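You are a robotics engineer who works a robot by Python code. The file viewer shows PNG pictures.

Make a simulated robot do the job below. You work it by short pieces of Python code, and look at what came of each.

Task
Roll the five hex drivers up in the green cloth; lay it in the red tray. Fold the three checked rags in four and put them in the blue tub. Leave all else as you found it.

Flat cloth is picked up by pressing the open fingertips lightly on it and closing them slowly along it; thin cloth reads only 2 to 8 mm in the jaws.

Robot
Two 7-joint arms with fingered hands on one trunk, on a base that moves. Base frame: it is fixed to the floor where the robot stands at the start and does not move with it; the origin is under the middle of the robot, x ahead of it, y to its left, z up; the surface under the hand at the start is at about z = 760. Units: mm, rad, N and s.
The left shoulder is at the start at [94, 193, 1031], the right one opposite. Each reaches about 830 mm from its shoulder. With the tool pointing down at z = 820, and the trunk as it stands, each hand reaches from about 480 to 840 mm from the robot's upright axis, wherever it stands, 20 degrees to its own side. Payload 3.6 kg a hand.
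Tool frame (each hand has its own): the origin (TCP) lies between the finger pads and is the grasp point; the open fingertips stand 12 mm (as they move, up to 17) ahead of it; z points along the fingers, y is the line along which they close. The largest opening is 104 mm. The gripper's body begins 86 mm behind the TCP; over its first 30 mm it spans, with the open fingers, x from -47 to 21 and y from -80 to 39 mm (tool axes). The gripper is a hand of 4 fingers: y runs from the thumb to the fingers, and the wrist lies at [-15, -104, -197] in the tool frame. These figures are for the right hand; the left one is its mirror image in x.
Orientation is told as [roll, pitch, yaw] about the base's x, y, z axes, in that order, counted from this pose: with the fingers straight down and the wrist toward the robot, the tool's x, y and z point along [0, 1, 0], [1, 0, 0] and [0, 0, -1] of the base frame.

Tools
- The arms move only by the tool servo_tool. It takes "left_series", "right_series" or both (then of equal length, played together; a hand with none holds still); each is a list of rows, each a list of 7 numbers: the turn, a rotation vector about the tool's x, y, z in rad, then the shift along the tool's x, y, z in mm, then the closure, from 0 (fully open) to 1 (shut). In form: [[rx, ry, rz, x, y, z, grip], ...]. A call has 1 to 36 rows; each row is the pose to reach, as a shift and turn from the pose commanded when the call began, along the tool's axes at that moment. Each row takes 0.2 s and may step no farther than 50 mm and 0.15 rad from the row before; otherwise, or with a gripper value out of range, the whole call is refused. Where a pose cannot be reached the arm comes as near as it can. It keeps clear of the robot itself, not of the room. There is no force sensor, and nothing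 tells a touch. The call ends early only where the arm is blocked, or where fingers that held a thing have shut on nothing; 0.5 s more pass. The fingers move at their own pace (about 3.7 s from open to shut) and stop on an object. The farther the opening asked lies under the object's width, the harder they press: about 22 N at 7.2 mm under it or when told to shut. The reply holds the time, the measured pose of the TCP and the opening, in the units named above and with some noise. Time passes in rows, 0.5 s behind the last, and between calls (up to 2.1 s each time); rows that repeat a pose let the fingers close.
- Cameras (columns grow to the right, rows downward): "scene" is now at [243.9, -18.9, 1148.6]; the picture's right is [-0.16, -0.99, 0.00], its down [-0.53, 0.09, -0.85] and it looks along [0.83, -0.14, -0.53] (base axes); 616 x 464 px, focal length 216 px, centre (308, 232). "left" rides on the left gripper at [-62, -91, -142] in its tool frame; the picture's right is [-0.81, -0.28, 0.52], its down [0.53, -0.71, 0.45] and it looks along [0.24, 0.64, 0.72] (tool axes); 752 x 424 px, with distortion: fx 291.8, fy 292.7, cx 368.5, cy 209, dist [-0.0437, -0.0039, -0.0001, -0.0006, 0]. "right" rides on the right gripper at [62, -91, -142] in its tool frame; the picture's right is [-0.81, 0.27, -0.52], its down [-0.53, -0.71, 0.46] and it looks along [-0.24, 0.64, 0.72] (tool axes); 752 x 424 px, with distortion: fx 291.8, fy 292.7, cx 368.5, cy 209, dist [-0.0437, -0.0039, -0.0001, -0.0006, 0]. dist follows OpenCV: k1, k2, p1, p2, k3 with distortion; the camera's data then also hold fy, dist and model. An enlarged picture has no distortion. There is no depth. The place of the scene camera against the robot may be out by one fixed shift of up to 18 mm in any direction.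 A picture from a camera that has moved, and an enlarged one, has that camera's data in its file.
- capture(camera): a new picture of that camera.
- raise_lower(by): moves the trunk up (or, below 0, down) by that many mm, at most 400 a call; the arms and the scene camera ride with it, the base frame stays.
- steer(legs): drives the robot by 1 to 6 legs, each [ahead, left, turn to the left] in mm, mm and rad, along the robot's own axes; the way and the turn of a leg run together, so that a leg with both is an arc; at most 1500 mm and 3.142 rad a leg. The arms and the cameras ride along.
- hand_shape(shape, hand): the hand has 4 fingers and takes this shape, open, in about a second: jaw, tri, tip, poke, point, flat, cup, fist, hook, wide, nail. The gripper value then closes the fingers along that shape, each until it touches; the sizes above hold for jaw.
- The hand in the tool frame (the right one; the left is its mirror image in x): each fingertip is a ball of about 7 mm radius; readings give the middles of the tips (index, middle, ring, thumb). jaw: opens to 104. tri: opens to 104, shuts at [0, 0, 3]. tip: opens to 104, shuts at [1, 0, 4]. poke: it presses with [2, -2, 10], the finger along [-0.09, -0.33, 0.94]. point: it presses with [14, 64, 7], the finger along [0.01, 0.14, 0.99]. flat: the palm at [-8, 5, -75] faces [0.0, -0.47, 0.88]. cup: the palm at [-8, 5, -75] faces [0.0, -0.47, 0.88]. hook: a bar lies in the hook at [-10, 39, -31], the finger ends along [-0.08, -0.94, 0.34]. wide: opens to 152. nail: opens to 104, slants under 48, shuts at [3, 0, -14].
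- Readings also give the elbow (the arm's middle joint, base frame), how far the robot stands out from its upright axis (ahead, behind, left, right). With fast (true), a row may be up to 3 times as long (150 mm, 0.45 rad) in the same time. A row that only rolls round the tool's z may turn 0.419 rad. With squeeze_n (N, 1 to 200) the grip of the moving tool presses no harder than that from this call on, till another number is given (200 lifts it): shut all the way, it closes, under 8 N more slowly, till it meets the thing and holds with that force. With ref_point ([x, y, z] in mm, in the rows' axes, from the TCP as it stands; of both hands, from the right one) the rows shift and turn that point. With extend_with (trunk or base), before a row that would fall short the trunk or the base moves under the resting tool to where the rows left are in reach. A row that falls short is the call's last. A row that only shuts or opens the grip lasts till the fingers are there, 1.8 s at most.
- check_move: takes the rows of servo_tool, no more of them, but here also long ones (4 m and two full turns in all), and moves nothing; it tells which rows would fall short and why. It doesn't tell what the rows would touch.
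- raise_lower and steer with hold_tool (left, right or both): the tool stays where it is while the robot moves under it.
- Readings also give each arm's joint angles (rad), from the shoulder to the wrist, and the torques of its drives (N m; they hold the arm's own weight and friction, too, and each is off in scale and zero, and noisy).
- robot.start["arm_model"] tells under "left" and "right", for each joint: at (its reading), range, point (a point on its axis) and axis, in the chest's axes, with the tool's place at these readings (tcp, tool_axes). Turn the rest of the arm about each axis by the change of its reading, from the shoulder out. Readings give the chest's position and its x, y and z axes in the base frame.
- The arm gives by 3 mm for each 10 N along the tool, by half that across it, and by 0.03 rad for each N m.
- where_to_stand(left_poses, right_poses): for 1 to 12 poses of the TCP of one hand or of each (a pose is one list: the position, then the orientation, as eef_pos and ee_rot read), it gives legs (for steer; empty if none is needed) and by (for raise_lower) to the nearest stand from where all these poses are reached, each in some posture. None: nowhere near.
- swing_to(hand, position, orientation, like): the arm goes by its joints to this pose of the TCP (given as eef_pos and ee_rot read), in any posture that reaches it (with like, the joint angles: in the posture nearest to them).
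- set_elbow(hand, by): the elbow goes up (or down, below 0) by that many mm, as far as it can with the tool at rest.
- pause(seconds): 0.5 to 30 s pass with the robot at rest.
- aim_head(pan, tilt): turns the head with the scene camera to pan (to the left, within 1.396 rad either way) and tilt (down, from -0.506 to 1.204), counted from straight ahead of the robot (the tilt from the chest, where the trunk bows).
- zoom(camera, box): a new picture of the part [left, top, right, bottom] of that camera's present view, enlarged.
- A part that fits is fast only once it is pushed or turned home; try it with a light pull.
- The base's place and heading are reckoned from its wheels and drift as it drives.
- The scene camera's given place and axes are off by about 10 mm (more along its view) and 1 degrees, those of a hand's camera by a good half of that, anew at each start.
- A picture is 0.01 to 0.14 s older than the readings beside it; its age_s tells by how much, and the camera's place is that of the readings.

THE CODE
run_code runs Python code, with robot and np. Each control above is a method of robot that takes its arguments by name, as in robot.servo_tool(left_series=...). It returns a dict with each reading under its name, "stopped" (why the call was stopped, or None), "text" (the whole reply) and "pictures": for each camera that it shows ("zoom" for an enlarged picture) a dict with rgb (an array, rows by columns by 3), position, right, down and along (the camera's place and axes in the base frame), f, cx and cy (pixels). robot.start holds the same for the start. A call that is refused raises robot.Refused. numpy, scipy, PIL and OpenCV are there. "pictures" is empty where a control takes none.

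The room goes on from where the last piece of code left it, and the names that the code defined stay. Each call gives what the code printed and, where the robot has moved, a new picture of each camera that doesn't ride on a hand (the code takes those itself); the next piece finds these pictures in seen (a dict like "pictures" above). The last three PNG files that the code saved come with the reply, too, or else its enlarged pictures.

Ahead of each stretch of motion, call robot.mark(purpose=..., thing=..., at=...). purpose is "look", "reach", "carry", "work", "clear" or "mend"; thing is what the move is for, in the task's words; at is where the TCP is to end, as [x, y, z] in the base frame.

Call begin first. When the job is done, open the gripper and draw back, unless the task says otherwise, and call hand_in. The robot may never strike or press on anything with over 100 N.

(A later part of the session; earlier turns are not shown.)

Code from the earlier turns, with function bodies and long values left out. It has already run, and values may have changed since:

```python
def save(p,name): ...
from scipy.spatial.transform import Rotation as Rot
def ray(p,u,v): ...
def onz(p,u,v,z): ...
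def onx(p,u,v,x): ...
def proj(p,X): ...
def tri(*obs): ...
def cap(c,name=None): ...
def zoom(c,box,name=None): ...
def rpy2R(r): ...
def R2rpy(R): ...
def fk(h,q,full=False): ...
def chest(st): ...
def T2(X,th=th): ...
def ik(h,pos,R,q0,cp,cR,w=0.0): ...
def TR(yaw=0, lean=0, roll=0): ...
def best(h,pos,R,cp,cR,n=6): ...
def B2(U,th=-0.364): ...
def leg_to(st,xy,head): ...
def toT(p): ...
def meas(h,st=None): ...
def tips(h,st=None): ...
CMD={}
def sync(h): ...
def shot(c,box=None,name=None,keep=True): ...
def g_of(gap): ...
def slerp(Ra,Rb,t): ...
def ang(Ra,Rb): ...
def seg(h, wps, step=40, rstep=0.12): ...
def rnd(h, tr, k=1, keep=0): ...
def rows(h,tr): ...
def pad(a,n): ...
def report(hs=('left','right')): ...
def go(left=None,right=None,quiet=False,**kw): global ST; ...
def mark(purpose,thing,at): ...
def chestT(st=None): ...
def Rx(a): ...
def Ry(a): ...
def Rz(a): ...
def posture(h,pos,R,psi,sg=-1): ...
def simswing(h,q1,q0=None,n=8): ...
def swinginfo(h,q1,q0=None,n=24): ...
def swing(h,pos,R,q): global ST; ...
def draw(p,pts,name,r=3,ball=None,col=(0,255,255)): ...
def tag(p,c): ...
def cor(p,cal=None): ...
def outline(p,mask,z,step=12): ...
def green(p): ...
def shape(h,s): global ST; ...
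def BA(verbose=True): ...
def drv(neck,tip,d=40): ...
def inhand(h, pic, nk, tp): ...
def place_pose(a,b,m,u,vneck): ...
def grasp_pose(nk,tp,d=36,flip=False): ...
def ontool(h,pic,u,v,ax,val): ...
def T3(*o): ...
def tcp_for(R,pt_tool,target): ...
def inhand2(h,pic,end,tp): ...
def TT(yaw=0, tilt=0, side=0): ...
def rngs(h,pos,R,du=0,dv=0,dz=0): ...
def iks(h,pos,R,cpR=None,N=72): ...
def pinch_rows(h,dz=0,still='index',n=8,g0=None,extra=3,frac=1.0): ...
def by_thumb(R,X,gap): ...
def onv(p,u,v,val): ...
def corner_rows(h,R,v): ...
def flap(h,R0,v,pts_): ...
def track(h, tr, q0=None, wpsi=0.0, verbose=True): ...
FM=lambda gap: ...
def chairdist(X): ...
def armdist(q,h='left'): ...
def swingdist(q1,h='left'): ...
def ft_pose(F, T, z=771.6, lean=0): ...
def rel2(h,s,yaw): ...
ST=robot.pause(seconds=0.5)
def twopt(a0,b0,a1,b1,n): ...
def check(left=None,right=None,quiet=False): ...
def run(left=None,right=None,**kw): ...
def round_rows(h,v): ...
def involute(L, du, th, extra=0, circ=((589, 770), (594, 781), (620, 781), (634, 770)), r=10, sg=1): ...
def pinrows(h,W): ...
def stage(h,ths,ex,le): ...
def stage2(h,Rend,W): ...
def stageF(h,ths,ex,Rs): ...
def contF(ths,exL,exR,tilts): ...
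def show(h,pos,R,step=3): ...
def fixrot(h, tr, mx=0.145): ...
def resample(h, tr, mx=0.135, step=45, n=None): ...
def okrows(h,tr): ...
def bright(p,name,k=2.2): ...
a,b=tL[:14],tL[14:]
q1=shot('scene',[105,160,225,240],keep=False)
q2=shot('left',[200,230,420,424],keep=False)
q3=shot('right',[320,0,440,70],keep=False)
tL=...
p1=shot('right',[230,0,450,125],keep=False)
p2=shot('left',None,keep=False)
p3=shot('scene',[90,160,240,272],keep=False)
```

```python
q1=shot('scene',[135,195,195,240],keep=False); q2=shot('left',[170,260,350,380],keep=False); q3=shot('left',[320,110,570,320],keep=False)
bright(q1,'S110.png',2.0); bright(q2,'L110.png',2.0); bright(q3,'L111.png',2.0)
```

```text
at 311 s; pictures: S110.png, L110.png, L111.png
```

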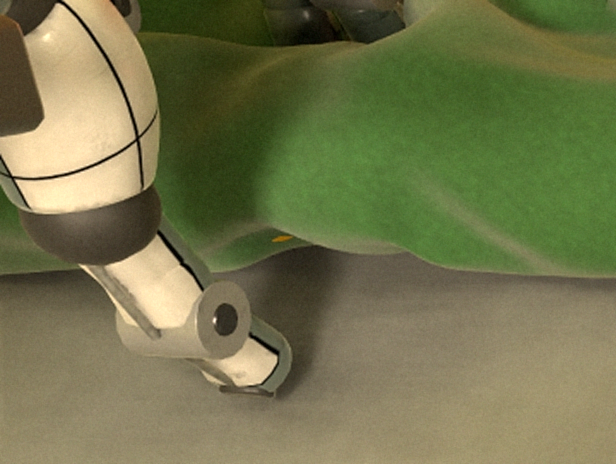

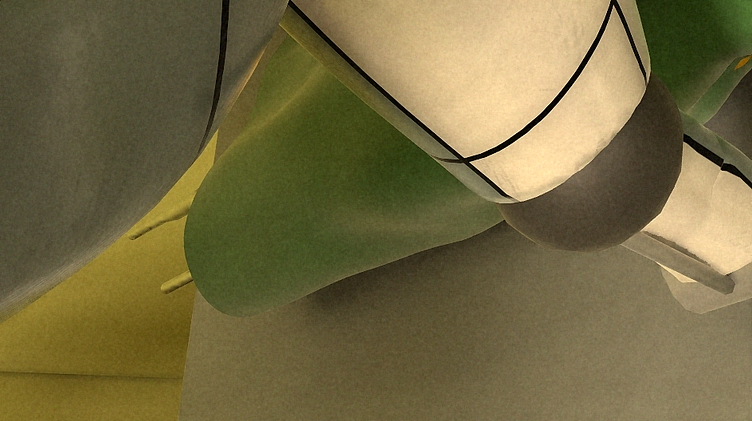

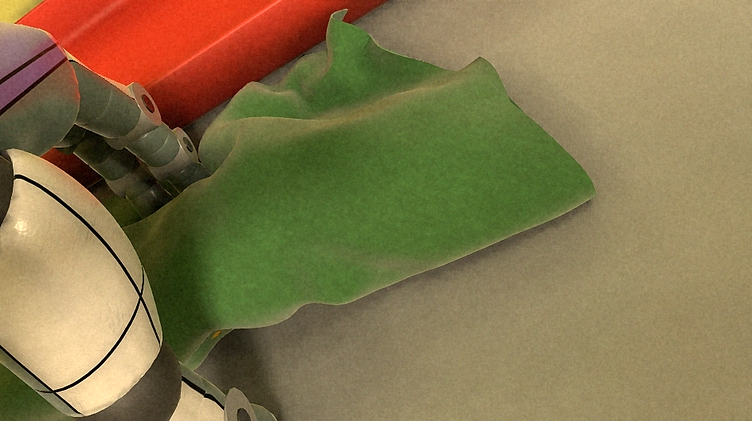

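```python
pL0=p2; qL0=q2
tL=resample('left',seg('left',[((689,327,792),TR(6),78,1),((686,330,818),TR(8),70,1),((678,350,840),TR(12),55,1),((668,385,848),TR(17),40,1),((662,415,848),TR(22),28,1)]),mx=0.13,step=28)
tR=resample('right',seg('right',[((635,-130,880),TR(58,-3),28,1),((660,0,880),TR(42,-10),40,1),((680,120,860),TR(26,-14),52,1),((688,180,835),TR(20,-15),60,1)]),mx=0.13,step=45)
o=track('left',tL,verbose=False); print([round(armdist(x[1])) for x in o],o[-1][1].round(2),o[-1][3].round())
o=track('right',tR,verbose=False); print(o[-1][0],o[-1][1].round(2),o[-1][3].round()); print(len(tL),len(tR),check(tL,tR))
for R in (TR(10,-15),TR(20,-25),TR(35,-25)):
    print([rngs('right',np.array(P),R) for P in [(690,215,770),(827,205,815),(827,205,775)]])
```

```text
[128, 132, 136, 139, 135, 130, 124] [ 1.8  1.6 -1.7  2.   0.8 -0.9  1.1] [ 298.  475. 1137.]
50 [ 1.4 -0.1 -1.4  1.6  0.  -1.4  1.1] [ 519. -169.  945.]
7 9 True
[(20, 90), None, None]
[(0, 110), (30, 120), (30, 110)]
[(0, 120), (10, 130), (10, 130)]
at 311 s; pictures: scene
```

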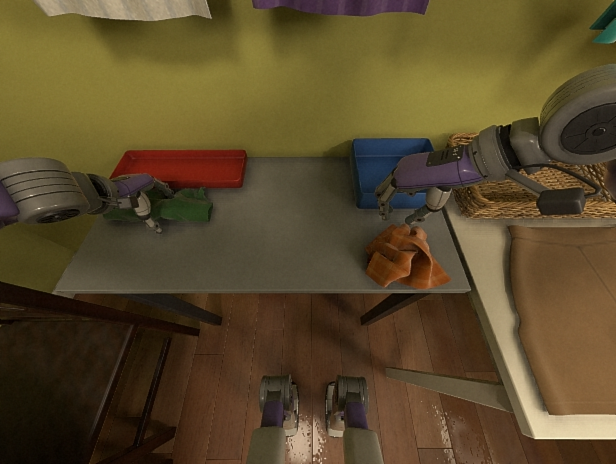

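```python
for R in (TT(0,0,30),TT(8,0,30),TT(5,-8,35)):
    print([rngs('right',np.array(P),R) for P in [(690,215,770),(827,205,815),(827,205,775)]])
tR=resample('right',seg('right',[((635,-130,880),TT(56,-2,4),28,1),((660,0,880),TT(36,-2,14),42,1),((680,110,858),TT(16,-1,25),56,1),((690,170,830),TT(6,0,30),66,1)]),mx=0.135,step=45)
o=track('right',tR,verbose=False); print(o[-1][0],o[-1][1].round(2),o[-1][3].round(),len(tR))
mark('mend','green cloth roll',tL[-1][0])
run(tL,tR)
print(armdist(np.array(ST['left_joint angles'])))
p1=shot('right',None,keep=False); p2=shot('left',None,keep=False); p3=shot('scene',[90,160,240,272],keep=False)
bright(p1,'R112.png',1.7); bright(p2,'L112.png',1.7); bright(p3,'S112.png',1.7)
```

```text
[(0, 130), (20, 130), (20, 130)]
[(0, 130), (20, 130), (20, 130)]
[(0, 120), (10, 130), (10, 130)]
46 [ 1.3  0.1 -1.2  1.7  0.2 -1.2  1.4] [ 508. -222.  925.] 9
left [661.9 415.1 848.3] err [-0.1  0.1  0.3] rot 0.005 gap 28.9 q [1.98, 1.61, -1.79, 2.01, 0.83, -0.88, 1.1] elb [ 298.3  475.3 1135. ]
right [689.4 169.5 829.6] err [-0.6 -0.5 -0.4] rot 0.005 gap 65.1 q [1.18, 0.04, -1.09, 1.71, 0.18, -1.23, 1.31] elb [ 484.8 -208.   904. ]
124.61937800934595
at 314 s; pictures: scene, R112.png, L112.png, S112.png
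```

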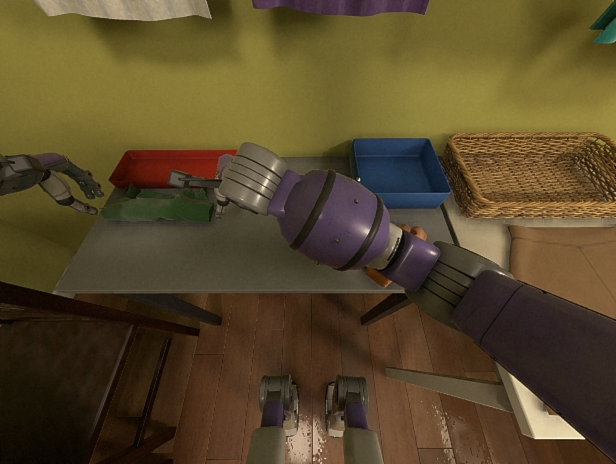

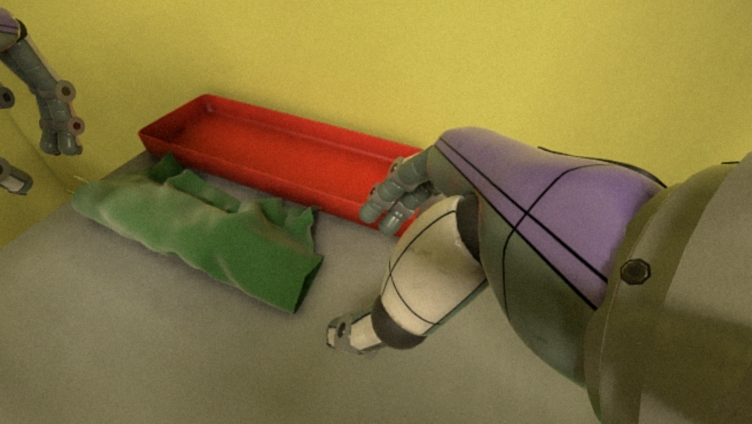

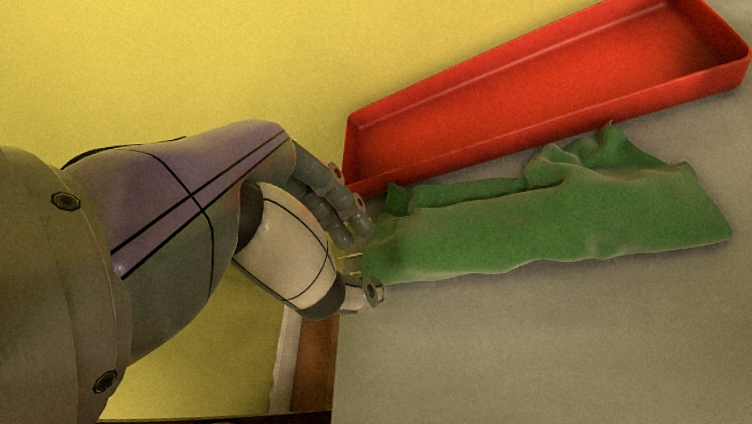

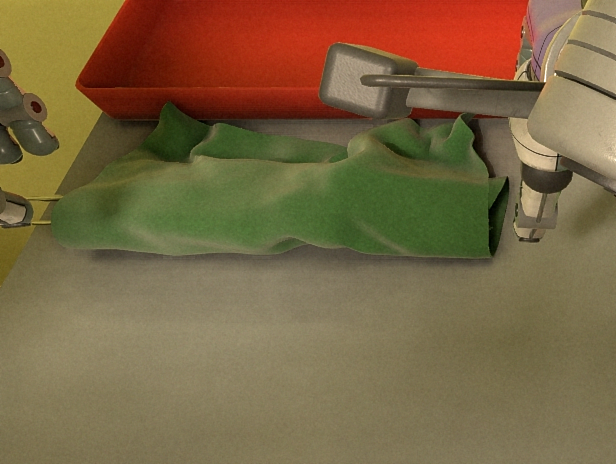

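```python
q1=shot('scene',[88,190,140,229],keep=False); q2=shot('left',[320,200,460,300],keep=False); q3=shot('right',[40,140,200,240],keep=False)
bright(q1,'S113.png',1.8); bright(q2,'L113.png',1.8); bright(q3,'R113.png',1.8)
print('right end near',T3((p3,491,258),(p1,295,313)),T3((p3,491,258),(p2,731,238)),'far',T3((p3,508,177),(p1,323,255)),T3((p3,508,177),(p2,686,162)))
```

```text
right end near (array([672.3, 217.8, 759.6]), [0.4, 0.4]) (array([668.9, 215.6, 764.3]), [0.2, 0.2]) far (array([729.6, 222.4, 758.8]), [0.9, 0.9]) (array([723.6, 217.6, 766.4]), [0.8, 0.8])
at 314 s; pictures: S113.png, L113.png, R113.png
```

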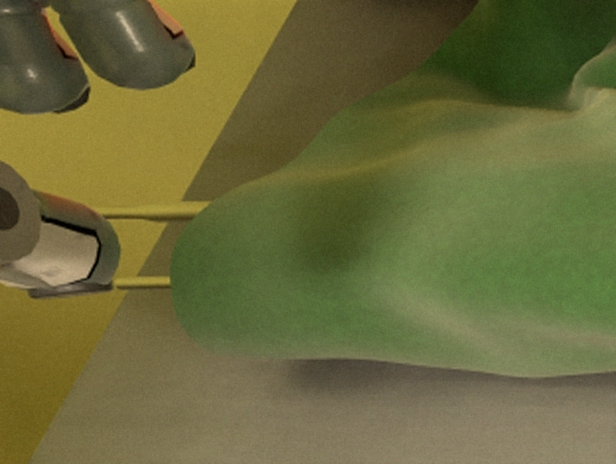

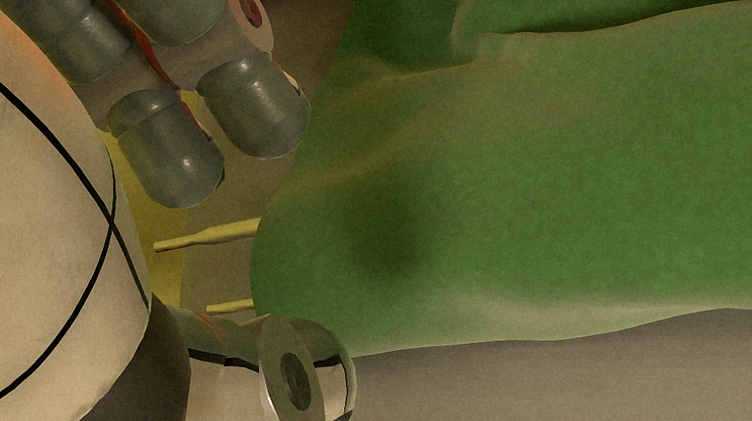

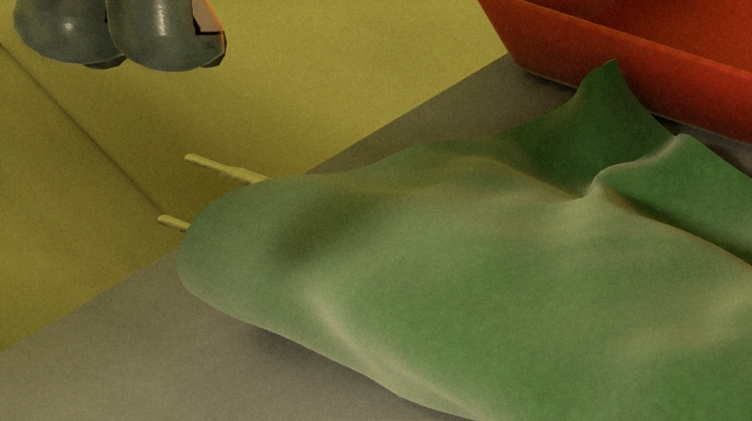

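```python
print('tip1',T3((q2,154,247),(q3,185,158)),'base',T3((q2,258,227),(q3,262,179)))
print('tip2',T3((q2,207,308),(q3,158,220)),T3((q2,207,308),(q1,116,284)),'base',T3((q2,252,303),(q3,188,227)))
print('tail corner',T3((p3,168,102),(q3,612,60)),T3((p3,467,113),(p2,612,122)))
print('crease',T3((q2,462,62),(q3,585,195)),T3((p3,350,148),(p2,560,177)))
C=cor(p3)
for a in [(100,250),(200,254),(300,243),(400,256),(490,257)]: print(a,onz(C,*a,770).round())
for a in [(100,180),(200,158),(300,160),(400,165),(480,178)]: print(a,onz(C,*a,785).round())
```

```text
tip1 (array([694.4, 484.2, 782.5]), [0.2, 0.2]) base (array([693.5, 453.5, 786.9]), [1.0, 1.0])
tip2 (array([678.1, 468.3, 782.2]), [0.0, 0.0]) (array([677.9, 466.7, 784. ]), [0.5, 0.5]) base (array([677.3, 455. , 785.2]), [0.7, 0.7])
tail corner (array([766.2, 426.4, 784.4]), [0.4, 0.4]) (array([764.6, 248.1, 776.1]), [0.8, 0.8])
crease (array([735.8, 416.4, 762.5]), [0.7, 0.7]) (array([718.4, 294. , 797.2]), [2.3, 2.3])
(100, 250) [670. 435. 770.]
(200, 254) [667. 377. 770.]
(300, 243) [675. 323. 770.]
(400, 256) [667. 264. 770.]
(490, 257) [666. 213. 770.]
(100, 180) [708. 441. 785.]
(200, 158) [724. 390. 785.]
(300, 160) [722. 331. 785.]
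(400, 165) [719. 272. 785.]
(480, 178) [710. 223. 785.]
at 314 s; pictures: none, as the robot has not moved
```

```python
MID=(-4.35,0,3.6)
def scan(h,pos,R,psis=range(-20,131,15)):
    o=[x for x in iks(h,np.array(pos,float),R,N=72) if x[1][5]<0 and x[1][1]<1.9 and -25<=x[0]<=130]
    return [(int(x[0]),round(armdist(x[1])) if h=='left' else 0,round(x[2],2),int(x[3][2])) for x in o if int(x[0])%20==0]
print('now',scan('left',*CMD['left']))
for R in (TR(29),TT(29,0,15)):
    print('push',scan('left',tcp_for(R,MID,(686,497,782)),R))
print('pinch',scan('left',(689,443,772),TR(5)))
print('tray',scan('left',(827,428,776),TR(0,-5)))
```

```text
now [(-20, 144, np.float64(0.25), 874), (0, 144, np.float64(0.27), 861), (20, 138, np.float64(0.36), 874), (40, 127, np.float64(0.5), 914), (60, 111, np.float64(0.51), 975), (80, 109, np.float64(0.51), 1049), (100, 123, np.float64(0.48), 1128), (100, 123, np.float64(0.3), 1128), (120, 135, np.float64(0.51), 1203)]
push [(-20, 96, np.float64(0.54), 884), (0, 94, np.float64(0.57), 873), (20, 85, np.float64(0.64), 884), (40, 74, np.float64(0.75), 916), (60, 61, np.float64(0.89), 965), (80, 52, np.float64(0.89), 1025), (100, 51, np.float64(0.89), 1089), (120, 61, np.float64(0.6), 1149)]
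push [(-20, 130, np.float64(0.42), 868), (0, 130, np.float64(0.6), 856), (20, 125, np.float64(0.75), 868), (40, 115, np.float64(0.77), 901), (60, 100, np.float64(0.77), 952), (80, 85, np.float64(0.77), 1015), (100, 79, np.float64(0.77), 1081), (120, 90, np.float64(0.03), 1144), (120, 90, np.float64(0.42), 1144)]
pinch [(-20, 103, np.float64(0.43), 877), (0, 103, np.float64(0.5), 866), (20, 95, np.float64(0.62), 877), (40, 86, np.float64(0.79), 909), (60, 73, np.float64(0.87), 958), (80, 63, np.float64(0.87), 1018), (100, 58, np.float64(0.87), 1082), (120, 64, np.float64(0.02), 1142), (120, 64, np.float64(0.44), 1142)]
tray [(-20, 190, np.float64(0.62), 929), (0, 170, np.float64(0.76), 922), (20, 147, np.float64(0.9), 929), (40, 123, np.float64(1.03), 951), (60, 104, np.float64(1.09), 985), (80, 90, np.float64(1.09), 1026), (100, 95, np.float64(1.07), 1071), (120, 117, np.float64(0.46), 1112)]
at 314 s; pictures: none, as the robot has not moved
```

```python
mark('mend','five hex drivers',CMD['left'][0])
ST=robot.set_elbow(hand='left',by=-255); print(ST['stopped']); report(); print(armdist(np.array(ST['left_joint angles'])))
```

```text
None
left [662.2 415.1 848.2] err [0.2 0.1 0.2] rot 0.005 gap 28.9 q [2.15, 1.61, -1.95, 2.01, 0.83, -0.9, 1.09] elb [ 297.4  475.  1131. ]
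right [689.4 169.5 829.2] err [-0.6 -0.5 -0.8] rot 0.005 gap 65.1 q [1.18, 0.04, -1.09, 1.72, 0.18, -1.24, 1.31] elb [ 485.2 -209.   902. ]
123.79592865316638
at 316 s; pictures: scene
```

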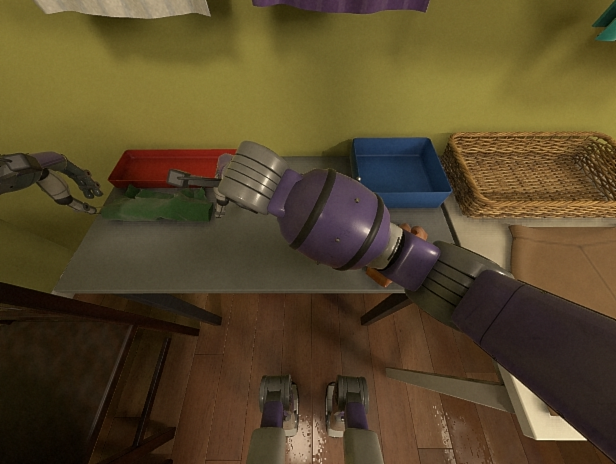

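```python
RP=TT(29,0,15)
def simq(h,q1,q0=None,n=10):
    q0=np.array(ST[h+'_joint angles']) if q0 is None else q0; cp,cR=chestT()
    for t in np.linspace(0,1,n+1):
        q=q0+(q1-q0)*t; p,R,P,_=fk(h,q,True); print(round(t,2),'tcp',(cp+cR@p).round(),'wrist',(cp+cR@P[5]).round(),'elb',(cp+cR@P[3]).round(),round(armdist(q)) if h=='left' else '')
for P in [(684,480,850),(680,450,860)]:
    q1=posture('left',np.array(P,float),RP,15); print(P,q1.round(2)); simq('left',q1)
```

```text
(684, 480, 850) [ 0.7  0.4  0.5  1.9  0.1 -1.5 -0. ]
0.0 tcp [662. 415. 848.] wrist [ 560.  389. 1045.] elb [ 297.  475. 1131.] 124
0.1 tcp [716. 393. 890.] wrist [ 594.  356. 1074.] elb [ 335.  471. 1133.] 145
0.2 tcp [763. 358. 928.] wrist [ 621.  319. 1097.] elb [ 371.  462. 1124.] 153
0.3 tcp [799. 320. 962.] wrist [ 640.  285. 1115.] elb [ 402.  450. 1106.] 142
0.4 tcp [824. 291. 993.] wrist [ 651.  260. 1131.] elb [ 426.  434. 1079.] 121
0.5 tcp [ 839.  278. 1016.] wrist [ 657.  248. 1141.] elb [ 441.  416. 1047.] 112
0.6 tcp [ 844.  288. 1026.] wrist [ 658.  252. 1145.] elb [ 446.  396. 1011.] 119
0.7 tcp [ 837.  321. 1016.] wrist [ 655.  273. 1138.] elb [440. 374. 972.] 140
0.8 tcp [813. 370. 983.] wrist [ 646.  306. 1117.] elb [425. 350. 935.] 167
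0.9 tcp [764. 428. 925.] wrist [ 624.  349. 1080.] elb [399. 325. 900.] 176
1.0 tcp [684. 480. 850.] wrist [ 585.  393. 1031.] elb [364. 298. 871.] 143
(680, 450, 860) [ 0.7  0.4  0.4  2.   0.  -1.6  0. ]
0.0 tcp [662. 415. 848.] wrist [ 560.  389. 1045.] elb [ 297.  475. 1131.] 124
0.1 tcp [714. 389. 887.] wrist [ 593.  353. 1072.] elb [ 336.  471. 1132.] 146
0.2 tcp [758. 351. 923.] wrist [ 619.  313. 1093.] elb [ 372.  462. 1123.] 153
0.3 tcp [793. 310. 956.] wrist [ 635.  275. 1111.] elb [ 404.  449. 1104.] 140
0.4 tcp [816. 276. 985.] wrist [ 645.  247. 1125.] elb [ 428.  432. 1077.] 120
0.5 tcp [ 830.  260. 1008.] wrist [ 648.  232. 1136.] elb [ 443.  413. 1044.] 112
0.6 tcp [ 834.  266. 1019.] wrist [ 648.  233. 1140.] elb [ 448.  392. 1006.] 122
0.7 tcp [ 826.  295. 1013.] wrist [ 645.  250. 1135.] elb [442. 369. 967.] 145
0.8 tcp [803. 342. 983.] wrist [ 636.  280. 1118.] elb [425. 344. 930.] 173
0.9 tcp [757. 398. 930.] wrist [ 616.  320. 1085.] elb [398. 318. 895.] 193
1.0 tcp [680. 450. 860.] wrist [ 581.  363. 1041.] elb [363. 289. 866.] 168
at 316 s; pictures: none, as the robot has not moved
```

```python
for P,R in [((672,420,848),RP),((680,430,848),TT(29,0,22)),((684,450,848),TT(29,0,25))]:
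    print(P); 
    for x in iks('left',np.array(P,float),R,N=24):
        if x[1][5]<0 and 0<=x[0]<=120 and x[1][1]<1.8: print('  ',x[0],x[1].round(2).tolist(),round(armdist(x[1])))
q1=posture('left',np.array((672,420,848.)),RP,60); simq('left',q1,n=6)
q2_=posture('left',np.array((684,470,840.)),RP,15); simq('left',q2_,q1,n=6)
```

```text
(672, 420, 848)
   0 [0.76, 0.13, 0.51, 2.08, -0.15, -1.56, -0.17] 196
   15 [0.66, 0.33, 0.39, 2.08, -0.04, -1.58, 0.07] 192
   30 [0.58, 0.54, 0.28, 2.08, 0.09, -1.57, 0.3] 181
   45 [0.52, 0.75, 0.17, 2.08, 0.2, -1.54, 0.53] 159
   60 [0.49, 0.96, 0.05, 2.08, 0.31, -1.48, 0.75] 138
   75 [0.5, 1.18, -0.11, 2.08, 0.4, -1.4, 0.97] 124
   90 [0.72, 1.39, -0.47, 2.08, 0.47, -1.3, 1.19] 125
   105 [2.35, 1.46, -2.24, 2.08, 0.52, -1.19, 1.41] 142
   105 [-0.79, 1.68, 0.91, 2.08, 0.52, -1.19, 1.41] 142
(680, 430, 848)
   0 [0.74, 0.12, 0.48, 2.06, -0.26, -1.45, -0.19] 208
   15 [0.66, 0.31, 0.35, 2.06, -0.16, -1.5, 0.04] 204
   30 [0.59, 0.52, 0.23, 2.06, -0.05, -1.52, 0.27] 190
   45 [0.55, 0.73, 0.1, 2.06, 0.06, -1.52, 0.5] 165
   60 [0.53, 0.95, -0.04, 2.06, 0.17, -1.49, 0.73] 142
   75 [0.59, 1.16, -0.24, 2.06, 0.27, -1.44, 0.96] 125
   90 [0.91, 1.36, -0.69, 2.06, 0.35, -1.37, 1.18] 124
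   105 [2.13, 1.41, -2.04, 2.06, 0.42, -1.28, 1.4] 139
   105 [-1.01, 1.73, 1.1, 2.06, 0.42, -1.28, 1.4] 139
(684, 450, 848)
   0 [0.75, 0.13, 0.5, 2.01, -0.27, -1.38, -0.22] 198
   15 [0.66, 0.32, 0.37, 2.01, -0.18, -1.43, 0.01] 195
   30 [0.59, 0.52, 0.24, 2.01, -0.08, -1.46, 0.23] 182
   45 [0.55, 0.73, 0.12, 2.01, 0.02, -1.47, 0.46] 160
   60 [0.53, 0.95, -0.02, 2.01, 0.13, -1.45, 0.69] 137
   75 [0.58, 1.16, -0.22, 2.01, 0.22, -1.41, 0.92] 121
   90 [0.87, 1.35, -0.65, 2.01, 0.31, -1.35, 1.14] 118
   105 [2.05, 1.42, -1.97, 2.01, 0.38, -1.27, 1.37] 132
   105 [-1.09, 1.72, 1.17, 2.01, 0.38, -1.27, 1.37] 132
0.0 tcp [662. 415. 848.] wrist [ 560.  389. 1045.] elb [ 297.  475. 1131.] 124
0.17 tcp [696. 394. 869.] wrist [ 586.  354. 1059.] elb [ 331.  471. 1129.] 140
0.33 tcp [724. 363. 880.] wrist [ 604.  319. 1063.] elb [ 358.  464. 1110.] 140
0.5 tcp [739. 338. 884.] wrist [ 612.  293. 1061.] elb [ 373.  455. 1076.] 127
0.67 tcp [740. 335. 880.] wrist [ 611.  285. 1055.] elb [ 370.  444. 1036.] 118
0.83 tcp [721. 363. 868.] wrist [ 599.  299. 1044.] elb [347. 432. 996.] 128
1.0 tcp [672. 420. 848.] wrist [ 573.  333. 1029.] elb [305. 419. 963.] 138
0.0 tcp [672. 420. 848.] wrist [ 573.  333. 1029.] elb [305. 419. 963.] 138
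0.17 tcp [683. 430. 858.] wrist [ 578.  341. 1035.] elb [311. 402. 942.] 142
0.33 tcp [689. 441. 864.] wrist [ 582.  351. 1038.] elb [319. 383. 922.] 147
0.5 tcp [692. 451. 866.] wrist [ 584.  360. 1039.] elb [328. 362. 904.] 151
0.67 tcp [692. 460. 862.] wrist [ 585.  369. 1036.] elb [337. 340. 889.] 152
0.83 tcp [689. 467. 854.] wrist [ 585.  377. 1030.] elb [348. 316. 876.] 153
1.0 tcp [684. 470. 840.] wrist [ 585.  383. 1021.] elb [359. 291. 866.] 151
at 316 s; pictures: none, as the robot has not moved
```

```python
tL=resample('left',seg('left',[((682,440,846),TT(29,0,24),10,1)]),mx=0.135)
mark('mend','five hex drivers',(686,497,786))
if run(tL,None):
    ST=robot.set_elbow(hand='left',by=-260); print(ST['stopped']); report(['left']); print(armdist(np.array(ST['left_joint angles'])))
```

```text
left [681.9 439.8 846. ] err [-0.1 -0.2  0. ] rot 0.004 gap 14.8 q [2.06, 1.41, -1.98, 2.04, 0.38, -1.29, 1.39] elb [ 358.9  465.2 1127. ]
None
left [682.1 440.6 846.8] err [0.1 0.6 0.8] rot 0.002 gap 7.8 q [0.53, 0.82, 0.05, 2.03, 0.07, -1.48, 0.58] elb [313.6 390.2 929. ]
153.52537078113096
at 320 s; pictures: scene
```

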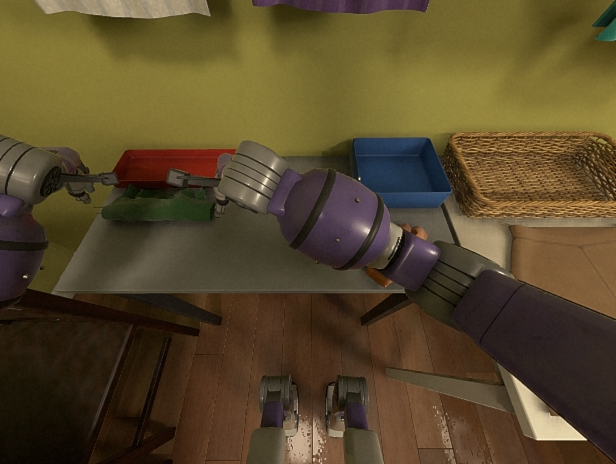

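```python
RP=TT(29,0,14)
E=tcp_for(RP,MID,(686.2,498,782.3))
tL=seg('left',[((684,470,838),TT(29,0,19),2,1),(E+[0,0,36],RP,2,1),(E+[0,1,16],RP,2,1),(E,RP,2,1)])
run(tL,None,squeeze_n=8)
print(tips('left').round(1),ST['left_fingertips'],armdist(np.array(ST['left_joint angles'])))
q2=shot('left',[300,170,520,340],keep=False); q3=shot('right',[20,140,180,240],keep=False); q1=shot('scene',[80,185,140,230],keep=False)
bright(q1,'S114.png',1.8); bright(q2,'L114.png',1.8); bright(q3,'R114.png',1.8)
```

```text
left [683.9 501.1 786.6] err [-0.2  0.3 -0.1] rot 0.004 gap 0.0 q [0.47, 0.81, 0.2, 1.74, 0.3, -1.19, 0.47] elb [299.9 392.5 930. ]
[[691.2 496.  780.9]
 [683.  512.  785.4]
 [665.9 504.9 850.3]
 [679.7 499.6 783.8]] [[-9.1, 3.3, 4.3], [9.4, 4.2, 3.8], [25.6, -6.7, -60.8], [0.1, -4.7, 2.4]] 102.4784081121628
at 322 s; pictures: scene, S114.png, L114.png, R114.png
```

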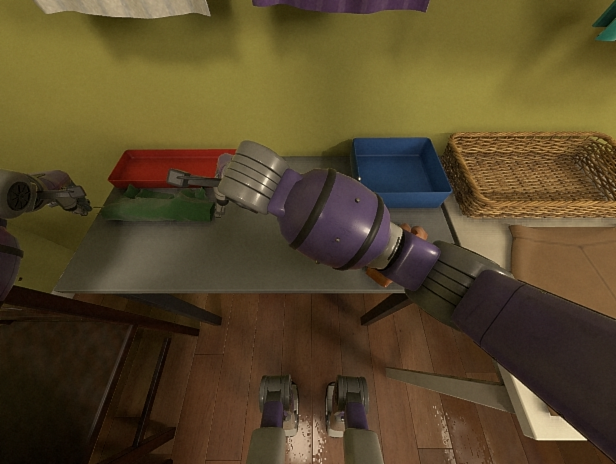

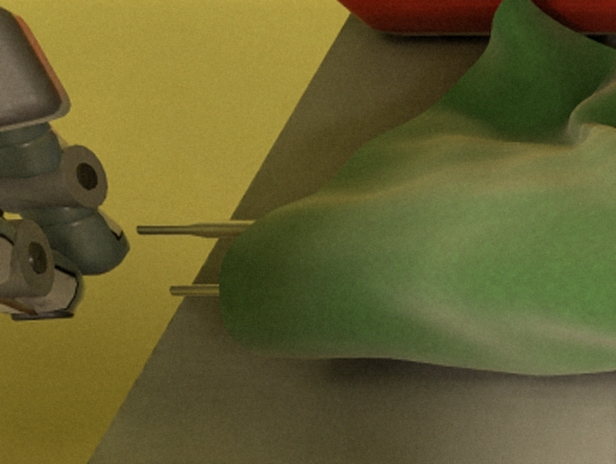

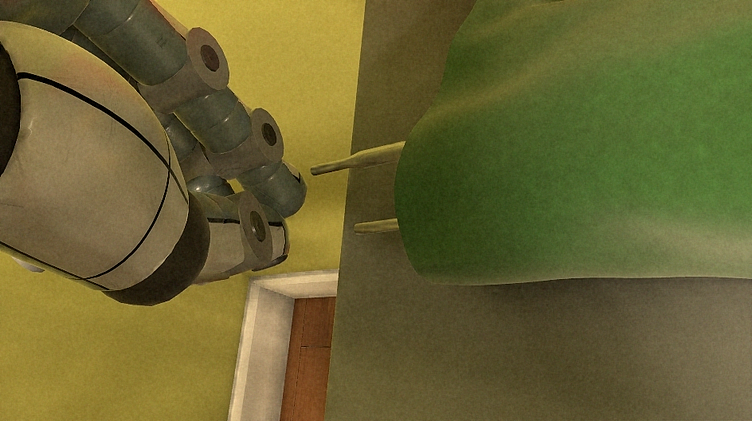

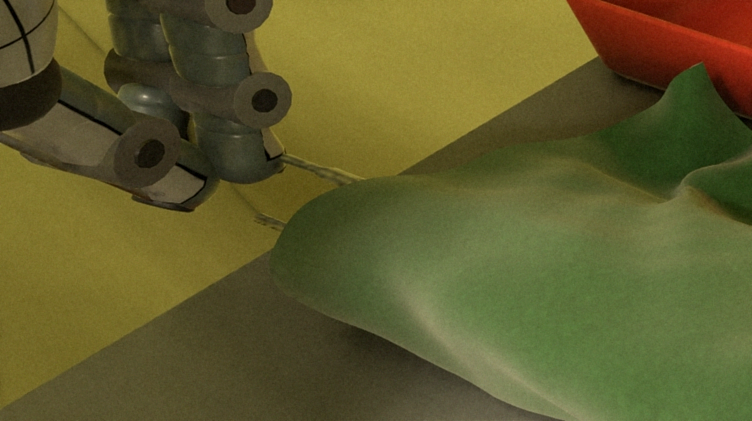

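```python
E1=E+[2.3,0,0.5]
tL=seg('left',[(E1+[0,-5,0],None,None,1),(E1+[-0.5,-20,1],None,None,2),(E1+[-1,-52,2],None,None,4)])
mark('mend','five hex drivers',tL[-1][0])
run(tL,None)
print(tips('left').round(1))
q2=shot('left',[300,130,600,360],keep=False); q3=shot('right',[40,120,360,330],keep=False); q1=shot('scene',[90,160,240,272],keep=False)
bright(q1,'S115.png',1.8); bright(q2,'L115.png',1.8); bright(q3,'R115.png',1.8)
```

```text
left [685.3 449.4 789.6] err [-0.1  0.6  0.4] rot 0.003 gap 0.0 q [0.49, 0.75, 0.13, 1.87, 0.2, -1.31, 0.55] elb [303.4 377.8 915. ]
[[691.5 444.8 784.5]
 [685.1 459.2 787.3]
 [667.9 452.3 854.3]
 [681.1 447.9 786.7]]
at 324 s; pictures: scene, S115.png, L115.png, R115.png
```

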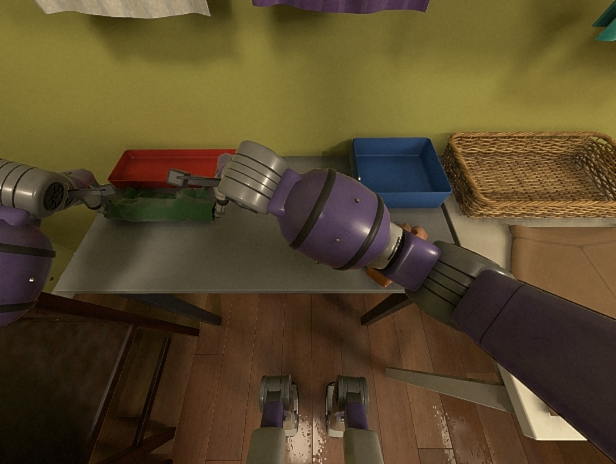

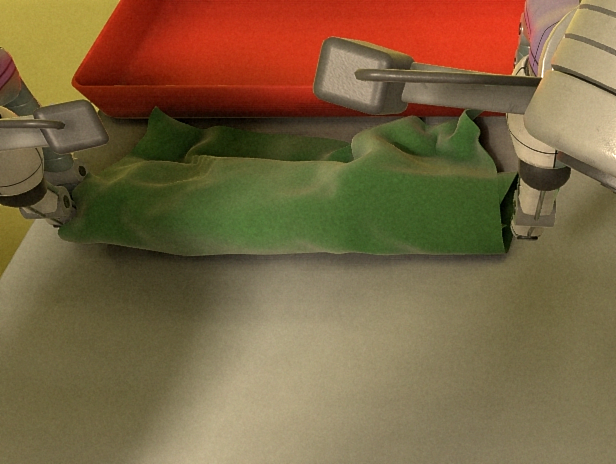

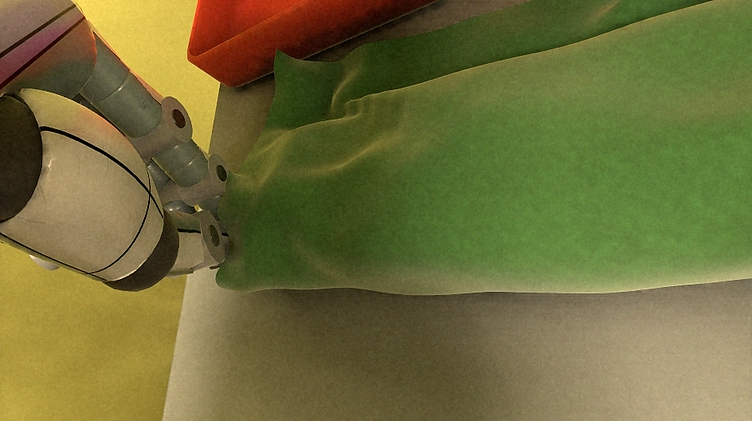

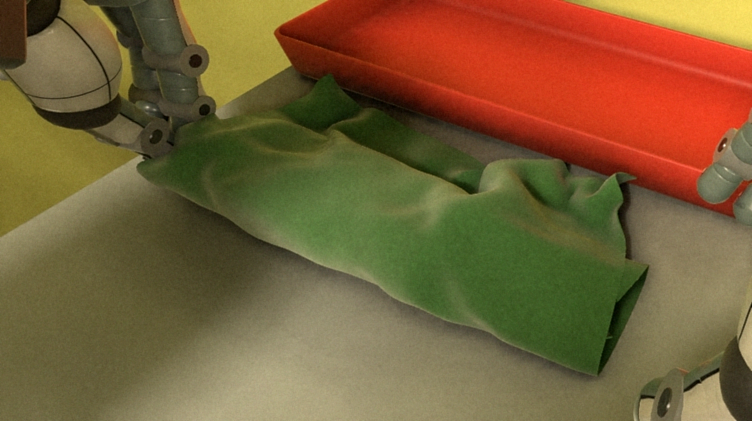

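```python
p=CMD['left'][0]
tL=seg('left',[(p+[0,10,1],None,4,1),(p+[1,22,4],TT(25,0,13),12,1),(p+[2,30,8],TT(20,0,12),20,1),(p+[3,33,14],TT(15,0,11),29,1),(p+[4,30,20],TT(10,0,10),38,1),(p+[5,24,25],TT(5,0,10),47,1),(p+[6,16,28],TT(2,0,10),56,1)])
mark('reach','green cloth roll',(692,440,772))
run(tL,None)
print(armdist(np.array(ST['left_joint angles'])))
q2=shot('left',[300,130,600,400],keep=False); q3=shot('right',[240,190,360,330],keep=False); q1=shot('scene',[90,160,240,272],keep=False)
bright(q1,'S116.png',1.8); bright(q2,'L116.png',1.8); bright(q3,'R116.png',2.2)
```

```text
left [691.2 464.7 817. ] err [-0.2 -0.1 -0.2] rot 0.003 gap 46.6 q [0.46, 0.99, 0.2, 1.74, 0.81, -1.13, 0.04] elb [301.  426.1 973. ]
75.43647106450744
at 326 s; pictures: scene, S116.png, L116.png, R116.png
```

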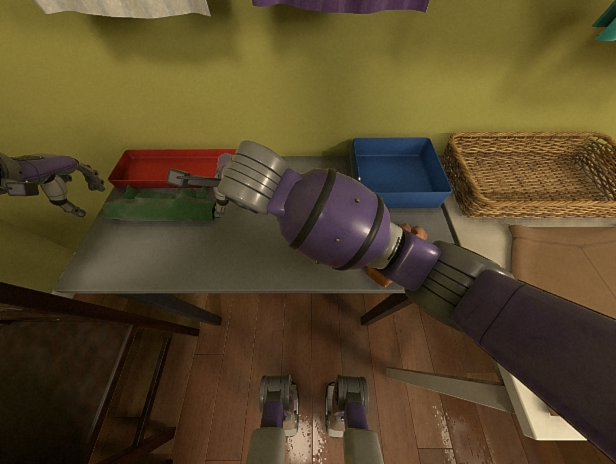

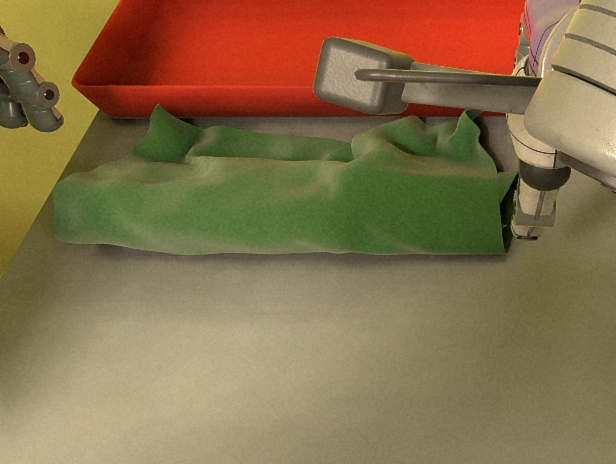

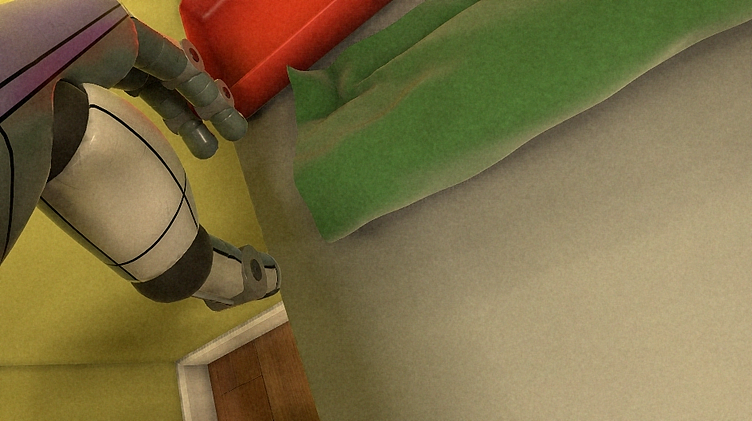

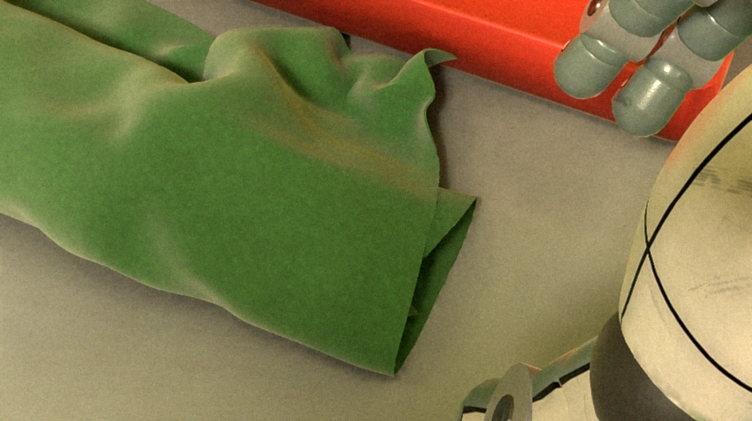

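```python
print('L near',T3((q1,57,240),(q2,330,243)),'L far',T3((q1,57,180),(q2,295,178)))
print('R near',T3((q1,504,255),(q3,396,374)),'R far',T3((q1,517,171),(q3,477,198)),'R outer',T3((q1,498,174),(q3,439,187)))
for R in (TT(0,0,12),TT(0,0,20),TT(10,0,20)):
    print('pinch',scan('left',(692,436,774),R)); print('tray',scan('left',(827,425,780),R))
```

```text
L near (array([667.5, 447.4, 781.1]), [0.6, 0.6]) L far (array([691.8, 441.9, 801.5]), [1.6, 1.6])
R near (array([673.8, 209.4, 759.2]), [0.8, 0.8]) R far (array([724.3, 209.9, 770.4]), [0.4, 0.4]) R outer (array([726. , 223.4, 765.5]), [0.2, 0.2])
pinch [(-20, 133, np.float64(0.42), 866), (0, 133, np.float64(0.55), 854), (20, 128, np.float64(0.65), 866), (40, 117, np.float64(0.76), 900), (60, 102, np.float64(0.76), 951), (80, 86, np.float64(0.76), 1015), (100, 81, np.float64(0.76), 1082), (120, 93, np.float64(0.47), 1145)]
tray [(-20, 227, np.float64(0.54), 922), (0, 205, np.float64(0.7), 914), (20, 177, np.float64(0.83), 922), (40, 147, np.float64(0.92), 947), (60, 122, np.float64(1.05), 984), (80, 107, np.float64(1.18), 1029), (100, 117, np.float64(0.98), 1078), (120, 143, np.float64(0.39), 1124)]
pinch [(-20, 155, np.float64(0.36), 860), (0, 155, np.float64(0.56), 848), (20, 151, np.float64(0.69), 860), (40, 138, np.float64(0.7), 894), (60, 119, np.float64(0.7), 946), (80, 100, np.float64(0.7), 1011), (100, 92, np.float64(0.7), 1079), (120, 106, np.float64(0.04), 1144), (120, 106, np.float64(0.4), 1144)]
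tray [(-20, 244, np.float64(0.48), 913), (0, 222, np.float64(0.65), 904), (20, 192, np.float64(0.85), 913), (40, 160, np.float64(0.91), 938), (60, 131, np.float64(1.01), 977), (80, 112, np.float64(1.13), 1025), (100, 123, np.float64(0.96), 1076), (120, 152, np.float64(0.38), 1124)]
pinch [(-20, 169, np.float64(0.32), 855), (0, 169, np.float64(0.53), 843), (20, 165, np.float64(0.67), 855), (40, 151, np.float64(0.67), 890), (60, 130, np.float64(0.67), 942), (80, 108, np.float64(0.67), 1007), (100, 98, np.float64(0.67), 1076), (120, 114, np.float64(0.09), 1140), (120, 114, np.float64(0.33), 1140)]
tray [(-20, 255, np.float64(0.44), 906), (0, 233, np.float64(0.63), 897), (20, 202, np.float64(0.83), 906), (40, 168, np.float64(0.9), 932), (60, 136, np.float64(0.96), 972), (80, 114, np.float64(1.06), 1021), (100, 126, np.float64(0.95), 1073), (120, 157, np.float64(0.38), 1122)]
at 326 s; pictures: none, as the robot has not moved
```

```python
def tipsat(h,gap):
    s=-1 if h=='left' else 1; y=gap/2+7
    return np.array([[8.7*s,y,4],[-8.7*s,y,3.8],[0,-y,3]])
def zfor(h,R,gap,zb): return zb+7-(tipsat(h,gap)@R.T)[:,2].min()
def Rl(R,lean): return R@Rot.from_rotvec([np.radians(lean),0,0]).as_matrix()
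REL=Rx(np.radians(18))@TR(0,-2.5); RER=Rx(np.radians(22))@TR(0,-3)
for h,R in (('left',REL),('right',RER)): print((tipsat(h,68)@R.T).round(1),zfor(h,R,68,761.8),zfor(h,R,0,761.8))
print(rngs('right',np.array([699,225,775.]),RER))
zl=zfor('left',REL,68,762); zr=zfor('right',RER,68,761.6)
tL=seg('left',[((692,450,817),slerp(CMD['left'][1],REL,.6),62,1),((692,438,812),REL,68,1),((692,433,800),None,68,1),((692,432,787),None,68,1),((692,432,zl),None,68,1)])
tR=seg('right',[((693,192,822),slerp(CMD['right'][1],RER,.5),68,1),((697,212,810),RER,68,1),((699,222,797),None,68,1),((699,225,785),None,68,1),((699,225,zr),None,68,1)])
tL=fixrot('left',tL); tR=fixrot('right',tR)
mark('reach','green cloth roll',tL[-1][0])
run(tL,tR)
print(armdist(np.array(ST['left_joint angles'])),tips('left').round(),tips('right').round())
q2=shot('left',None,keep=False); q3=shot('right',None,keep=False)
bright(q2,'L117.png',1.7); bright(q3,'R117.png',1.7)
```

```text
[[ 41.1  -7.6  -4.8]
 [ 41.1   8.9   0.8]
 [-40.8   1.5  -4.6]] 773.5881885297612 774.9986616178418
[[ 41.2   8.8   1.5]
 [ 41.1  -7.4  -4.8]
 [-40.8   1.9  -4.8]] 773.5880202524141 775.2378720762343
(10, 120)
left [691.7 431.5 773.9] err [-0.3 -0.5  0.1] rot 0.005 gap 69.9 q [0.42, 0.89, 0.09, 1.83, 0.52, -1.05, 0.12] elb [291.4 406.4 945. ]
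right [698.6 225.2 774.6] err [-0.4  0.2  1.2] rot 0.004 gap 67.7 q [1.36, -0.18, -1.38, 1.32, 0.12, -1.22, 1.62] elb [ 511.7 -141.1  942. ]
117.1225314169374 [[733. 424. 769.]
 [733. 439. 774.]
 [682. 438. 834.]
 [650. 434. 770.]] [[740. 234. 777.]
 [739. 219. 770.]
 [689. 181. 817.]
 [657. 227. 769.]]
at 327 s; pictures: scene, L117.png, R117.png
```

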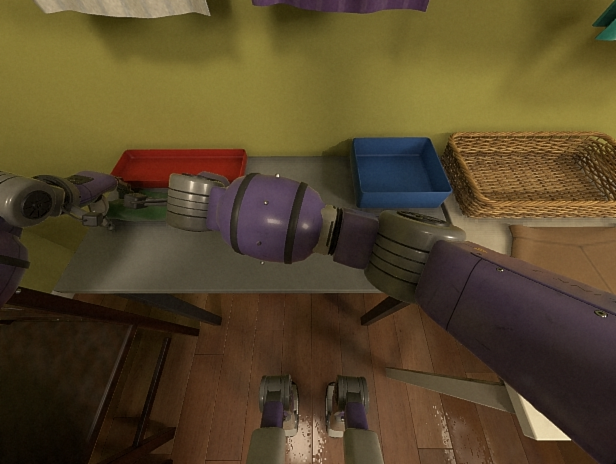

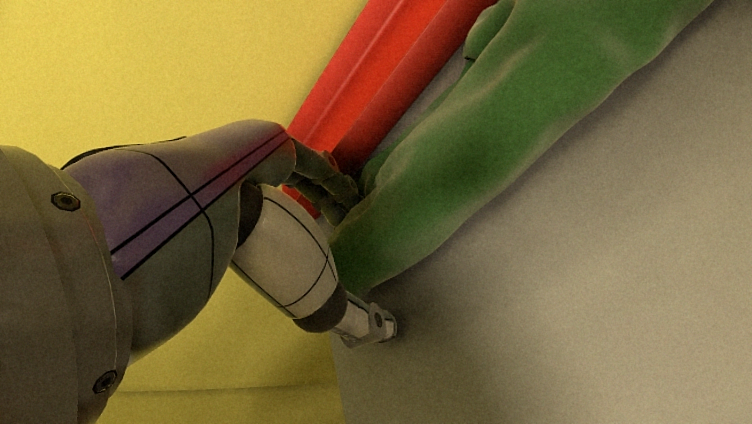

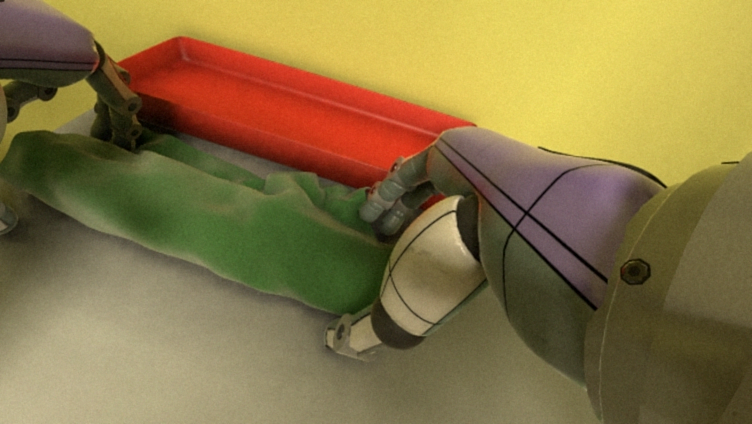

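```python
gs=[60,52,44,36,28,20,13,6,0]
tL=seg('left',[((691,432,zl+min(8,2.5*(i+1))),None,g,1) for i,g in enumerate(gs)]+[(None,None,0,1)])
tR=seg('right',[((699,225,zfor('right',RER,g,761.8)),None,g,1) for g in gs]+[(None,None,0,1)])
run(tL,tR,squeeze_n=11)
print(ST['left_fingertips'],ST['right_fingertips'])
q2=shot('left',[230,0,720,400],keep=False); q3=shot('right',[0,60,480,380],keep=False)
bright(q2,'L118.png',1.9); bright(q3,'R118.png',1.9)
```

```text
left [690.7 432.5 782. ] err [-0.3  0.5  0.2] rot 0.005 gap 5.5 q [0.41, 0.91, 0.1, 1.84, 0.53, -1.06, 0.12] elb [290.4 409.2 949. ]
right [698.7 224.9 774.6] err [-0.3 -0.1 -0.6] rot 0.004 gap 14.1 q [1.45, -0.16, -1.49, 1.32, 0.21, -1.21, 1.73] elb [ 527.1 -144.8  962. ]
[[-8.7, 11.7, 3.9], [9.6, 7.1, 3.6], [24.7, -7.3, -55.2], [-0.1, -14.1, 2.8]] [[8.3, 13.1, 3.4], [-9.8, 11.8, 2.9], [-24.9, -4.5, -63.6], [1.2, -9.6, 1.9]]
at 331 s; pictures: scene, L118.png, R118.png
```

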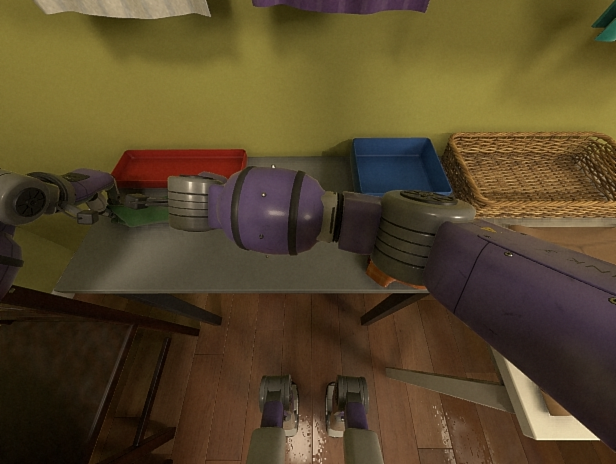

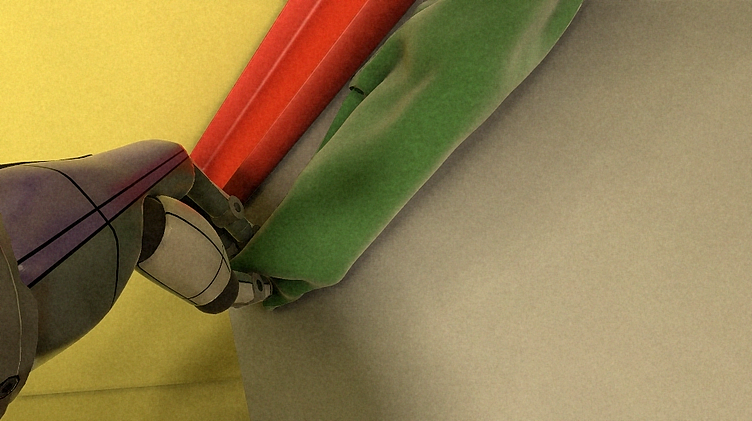

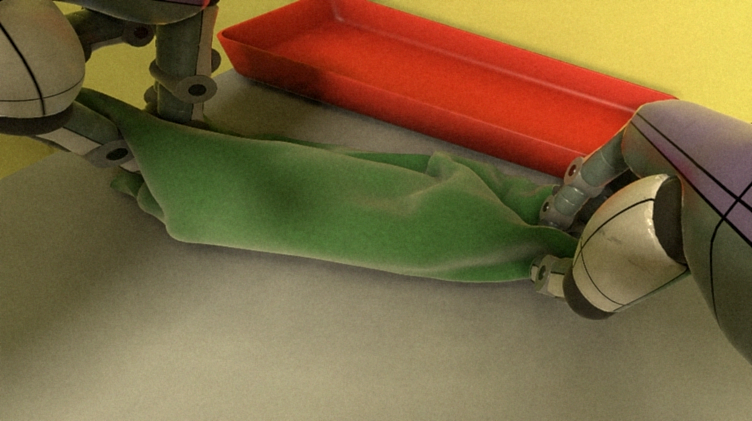

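```python
tL=seg('left',[((692,433,786),None,None,1),((693,434,794),None,None,1),((695,434,805),None,None,1),((698,433,816),None,None,1)])
RER2=Rx(np.radians(30))@TR(0,-3)
tR=seg('right',[((699,224,781),slerp(RER,RER2,.15),None,1),((699,223,791),slerp(RER,RER2,.3),None,1),((699,222,803),slerp(RER,RER2,.45),None,1),((700,220,815),slerp(RER,RER2,.6),None,1)])
mark('carry','green cloth roll',(827,425,785))
run(tL,tR)
print(armdist(np.array(ST['left_joint angles'])))
q2=shot('left',[230,0,720,400],keep=False); q3=shot('right',[0,100,480,420],keep=False)
bright(q2,'L119.png',1.9); bright(q3,'R119.png',1.9)
```

```text
left [697.8 433.  816.1] err [-0.2 -0.   0.1] rot 0.005 gap 0.0 q [0.46, 0.95, 0.11, 1.88, 0.59, -1.14, 0.12] elb [301.1 417.5 962. ]
right [699.6 219.3 814.9] err [-0.4 -0.7 -0.1] rot 0.007 gap 10.0 q [1.52, -0.09, -1.48, 1.47, 0.27, -1.23, 1.79] elb [ 543.8 -166.3  977. ]
111.13836177378056
at 333 s; pictures: scene, L119.png, R119.png
```

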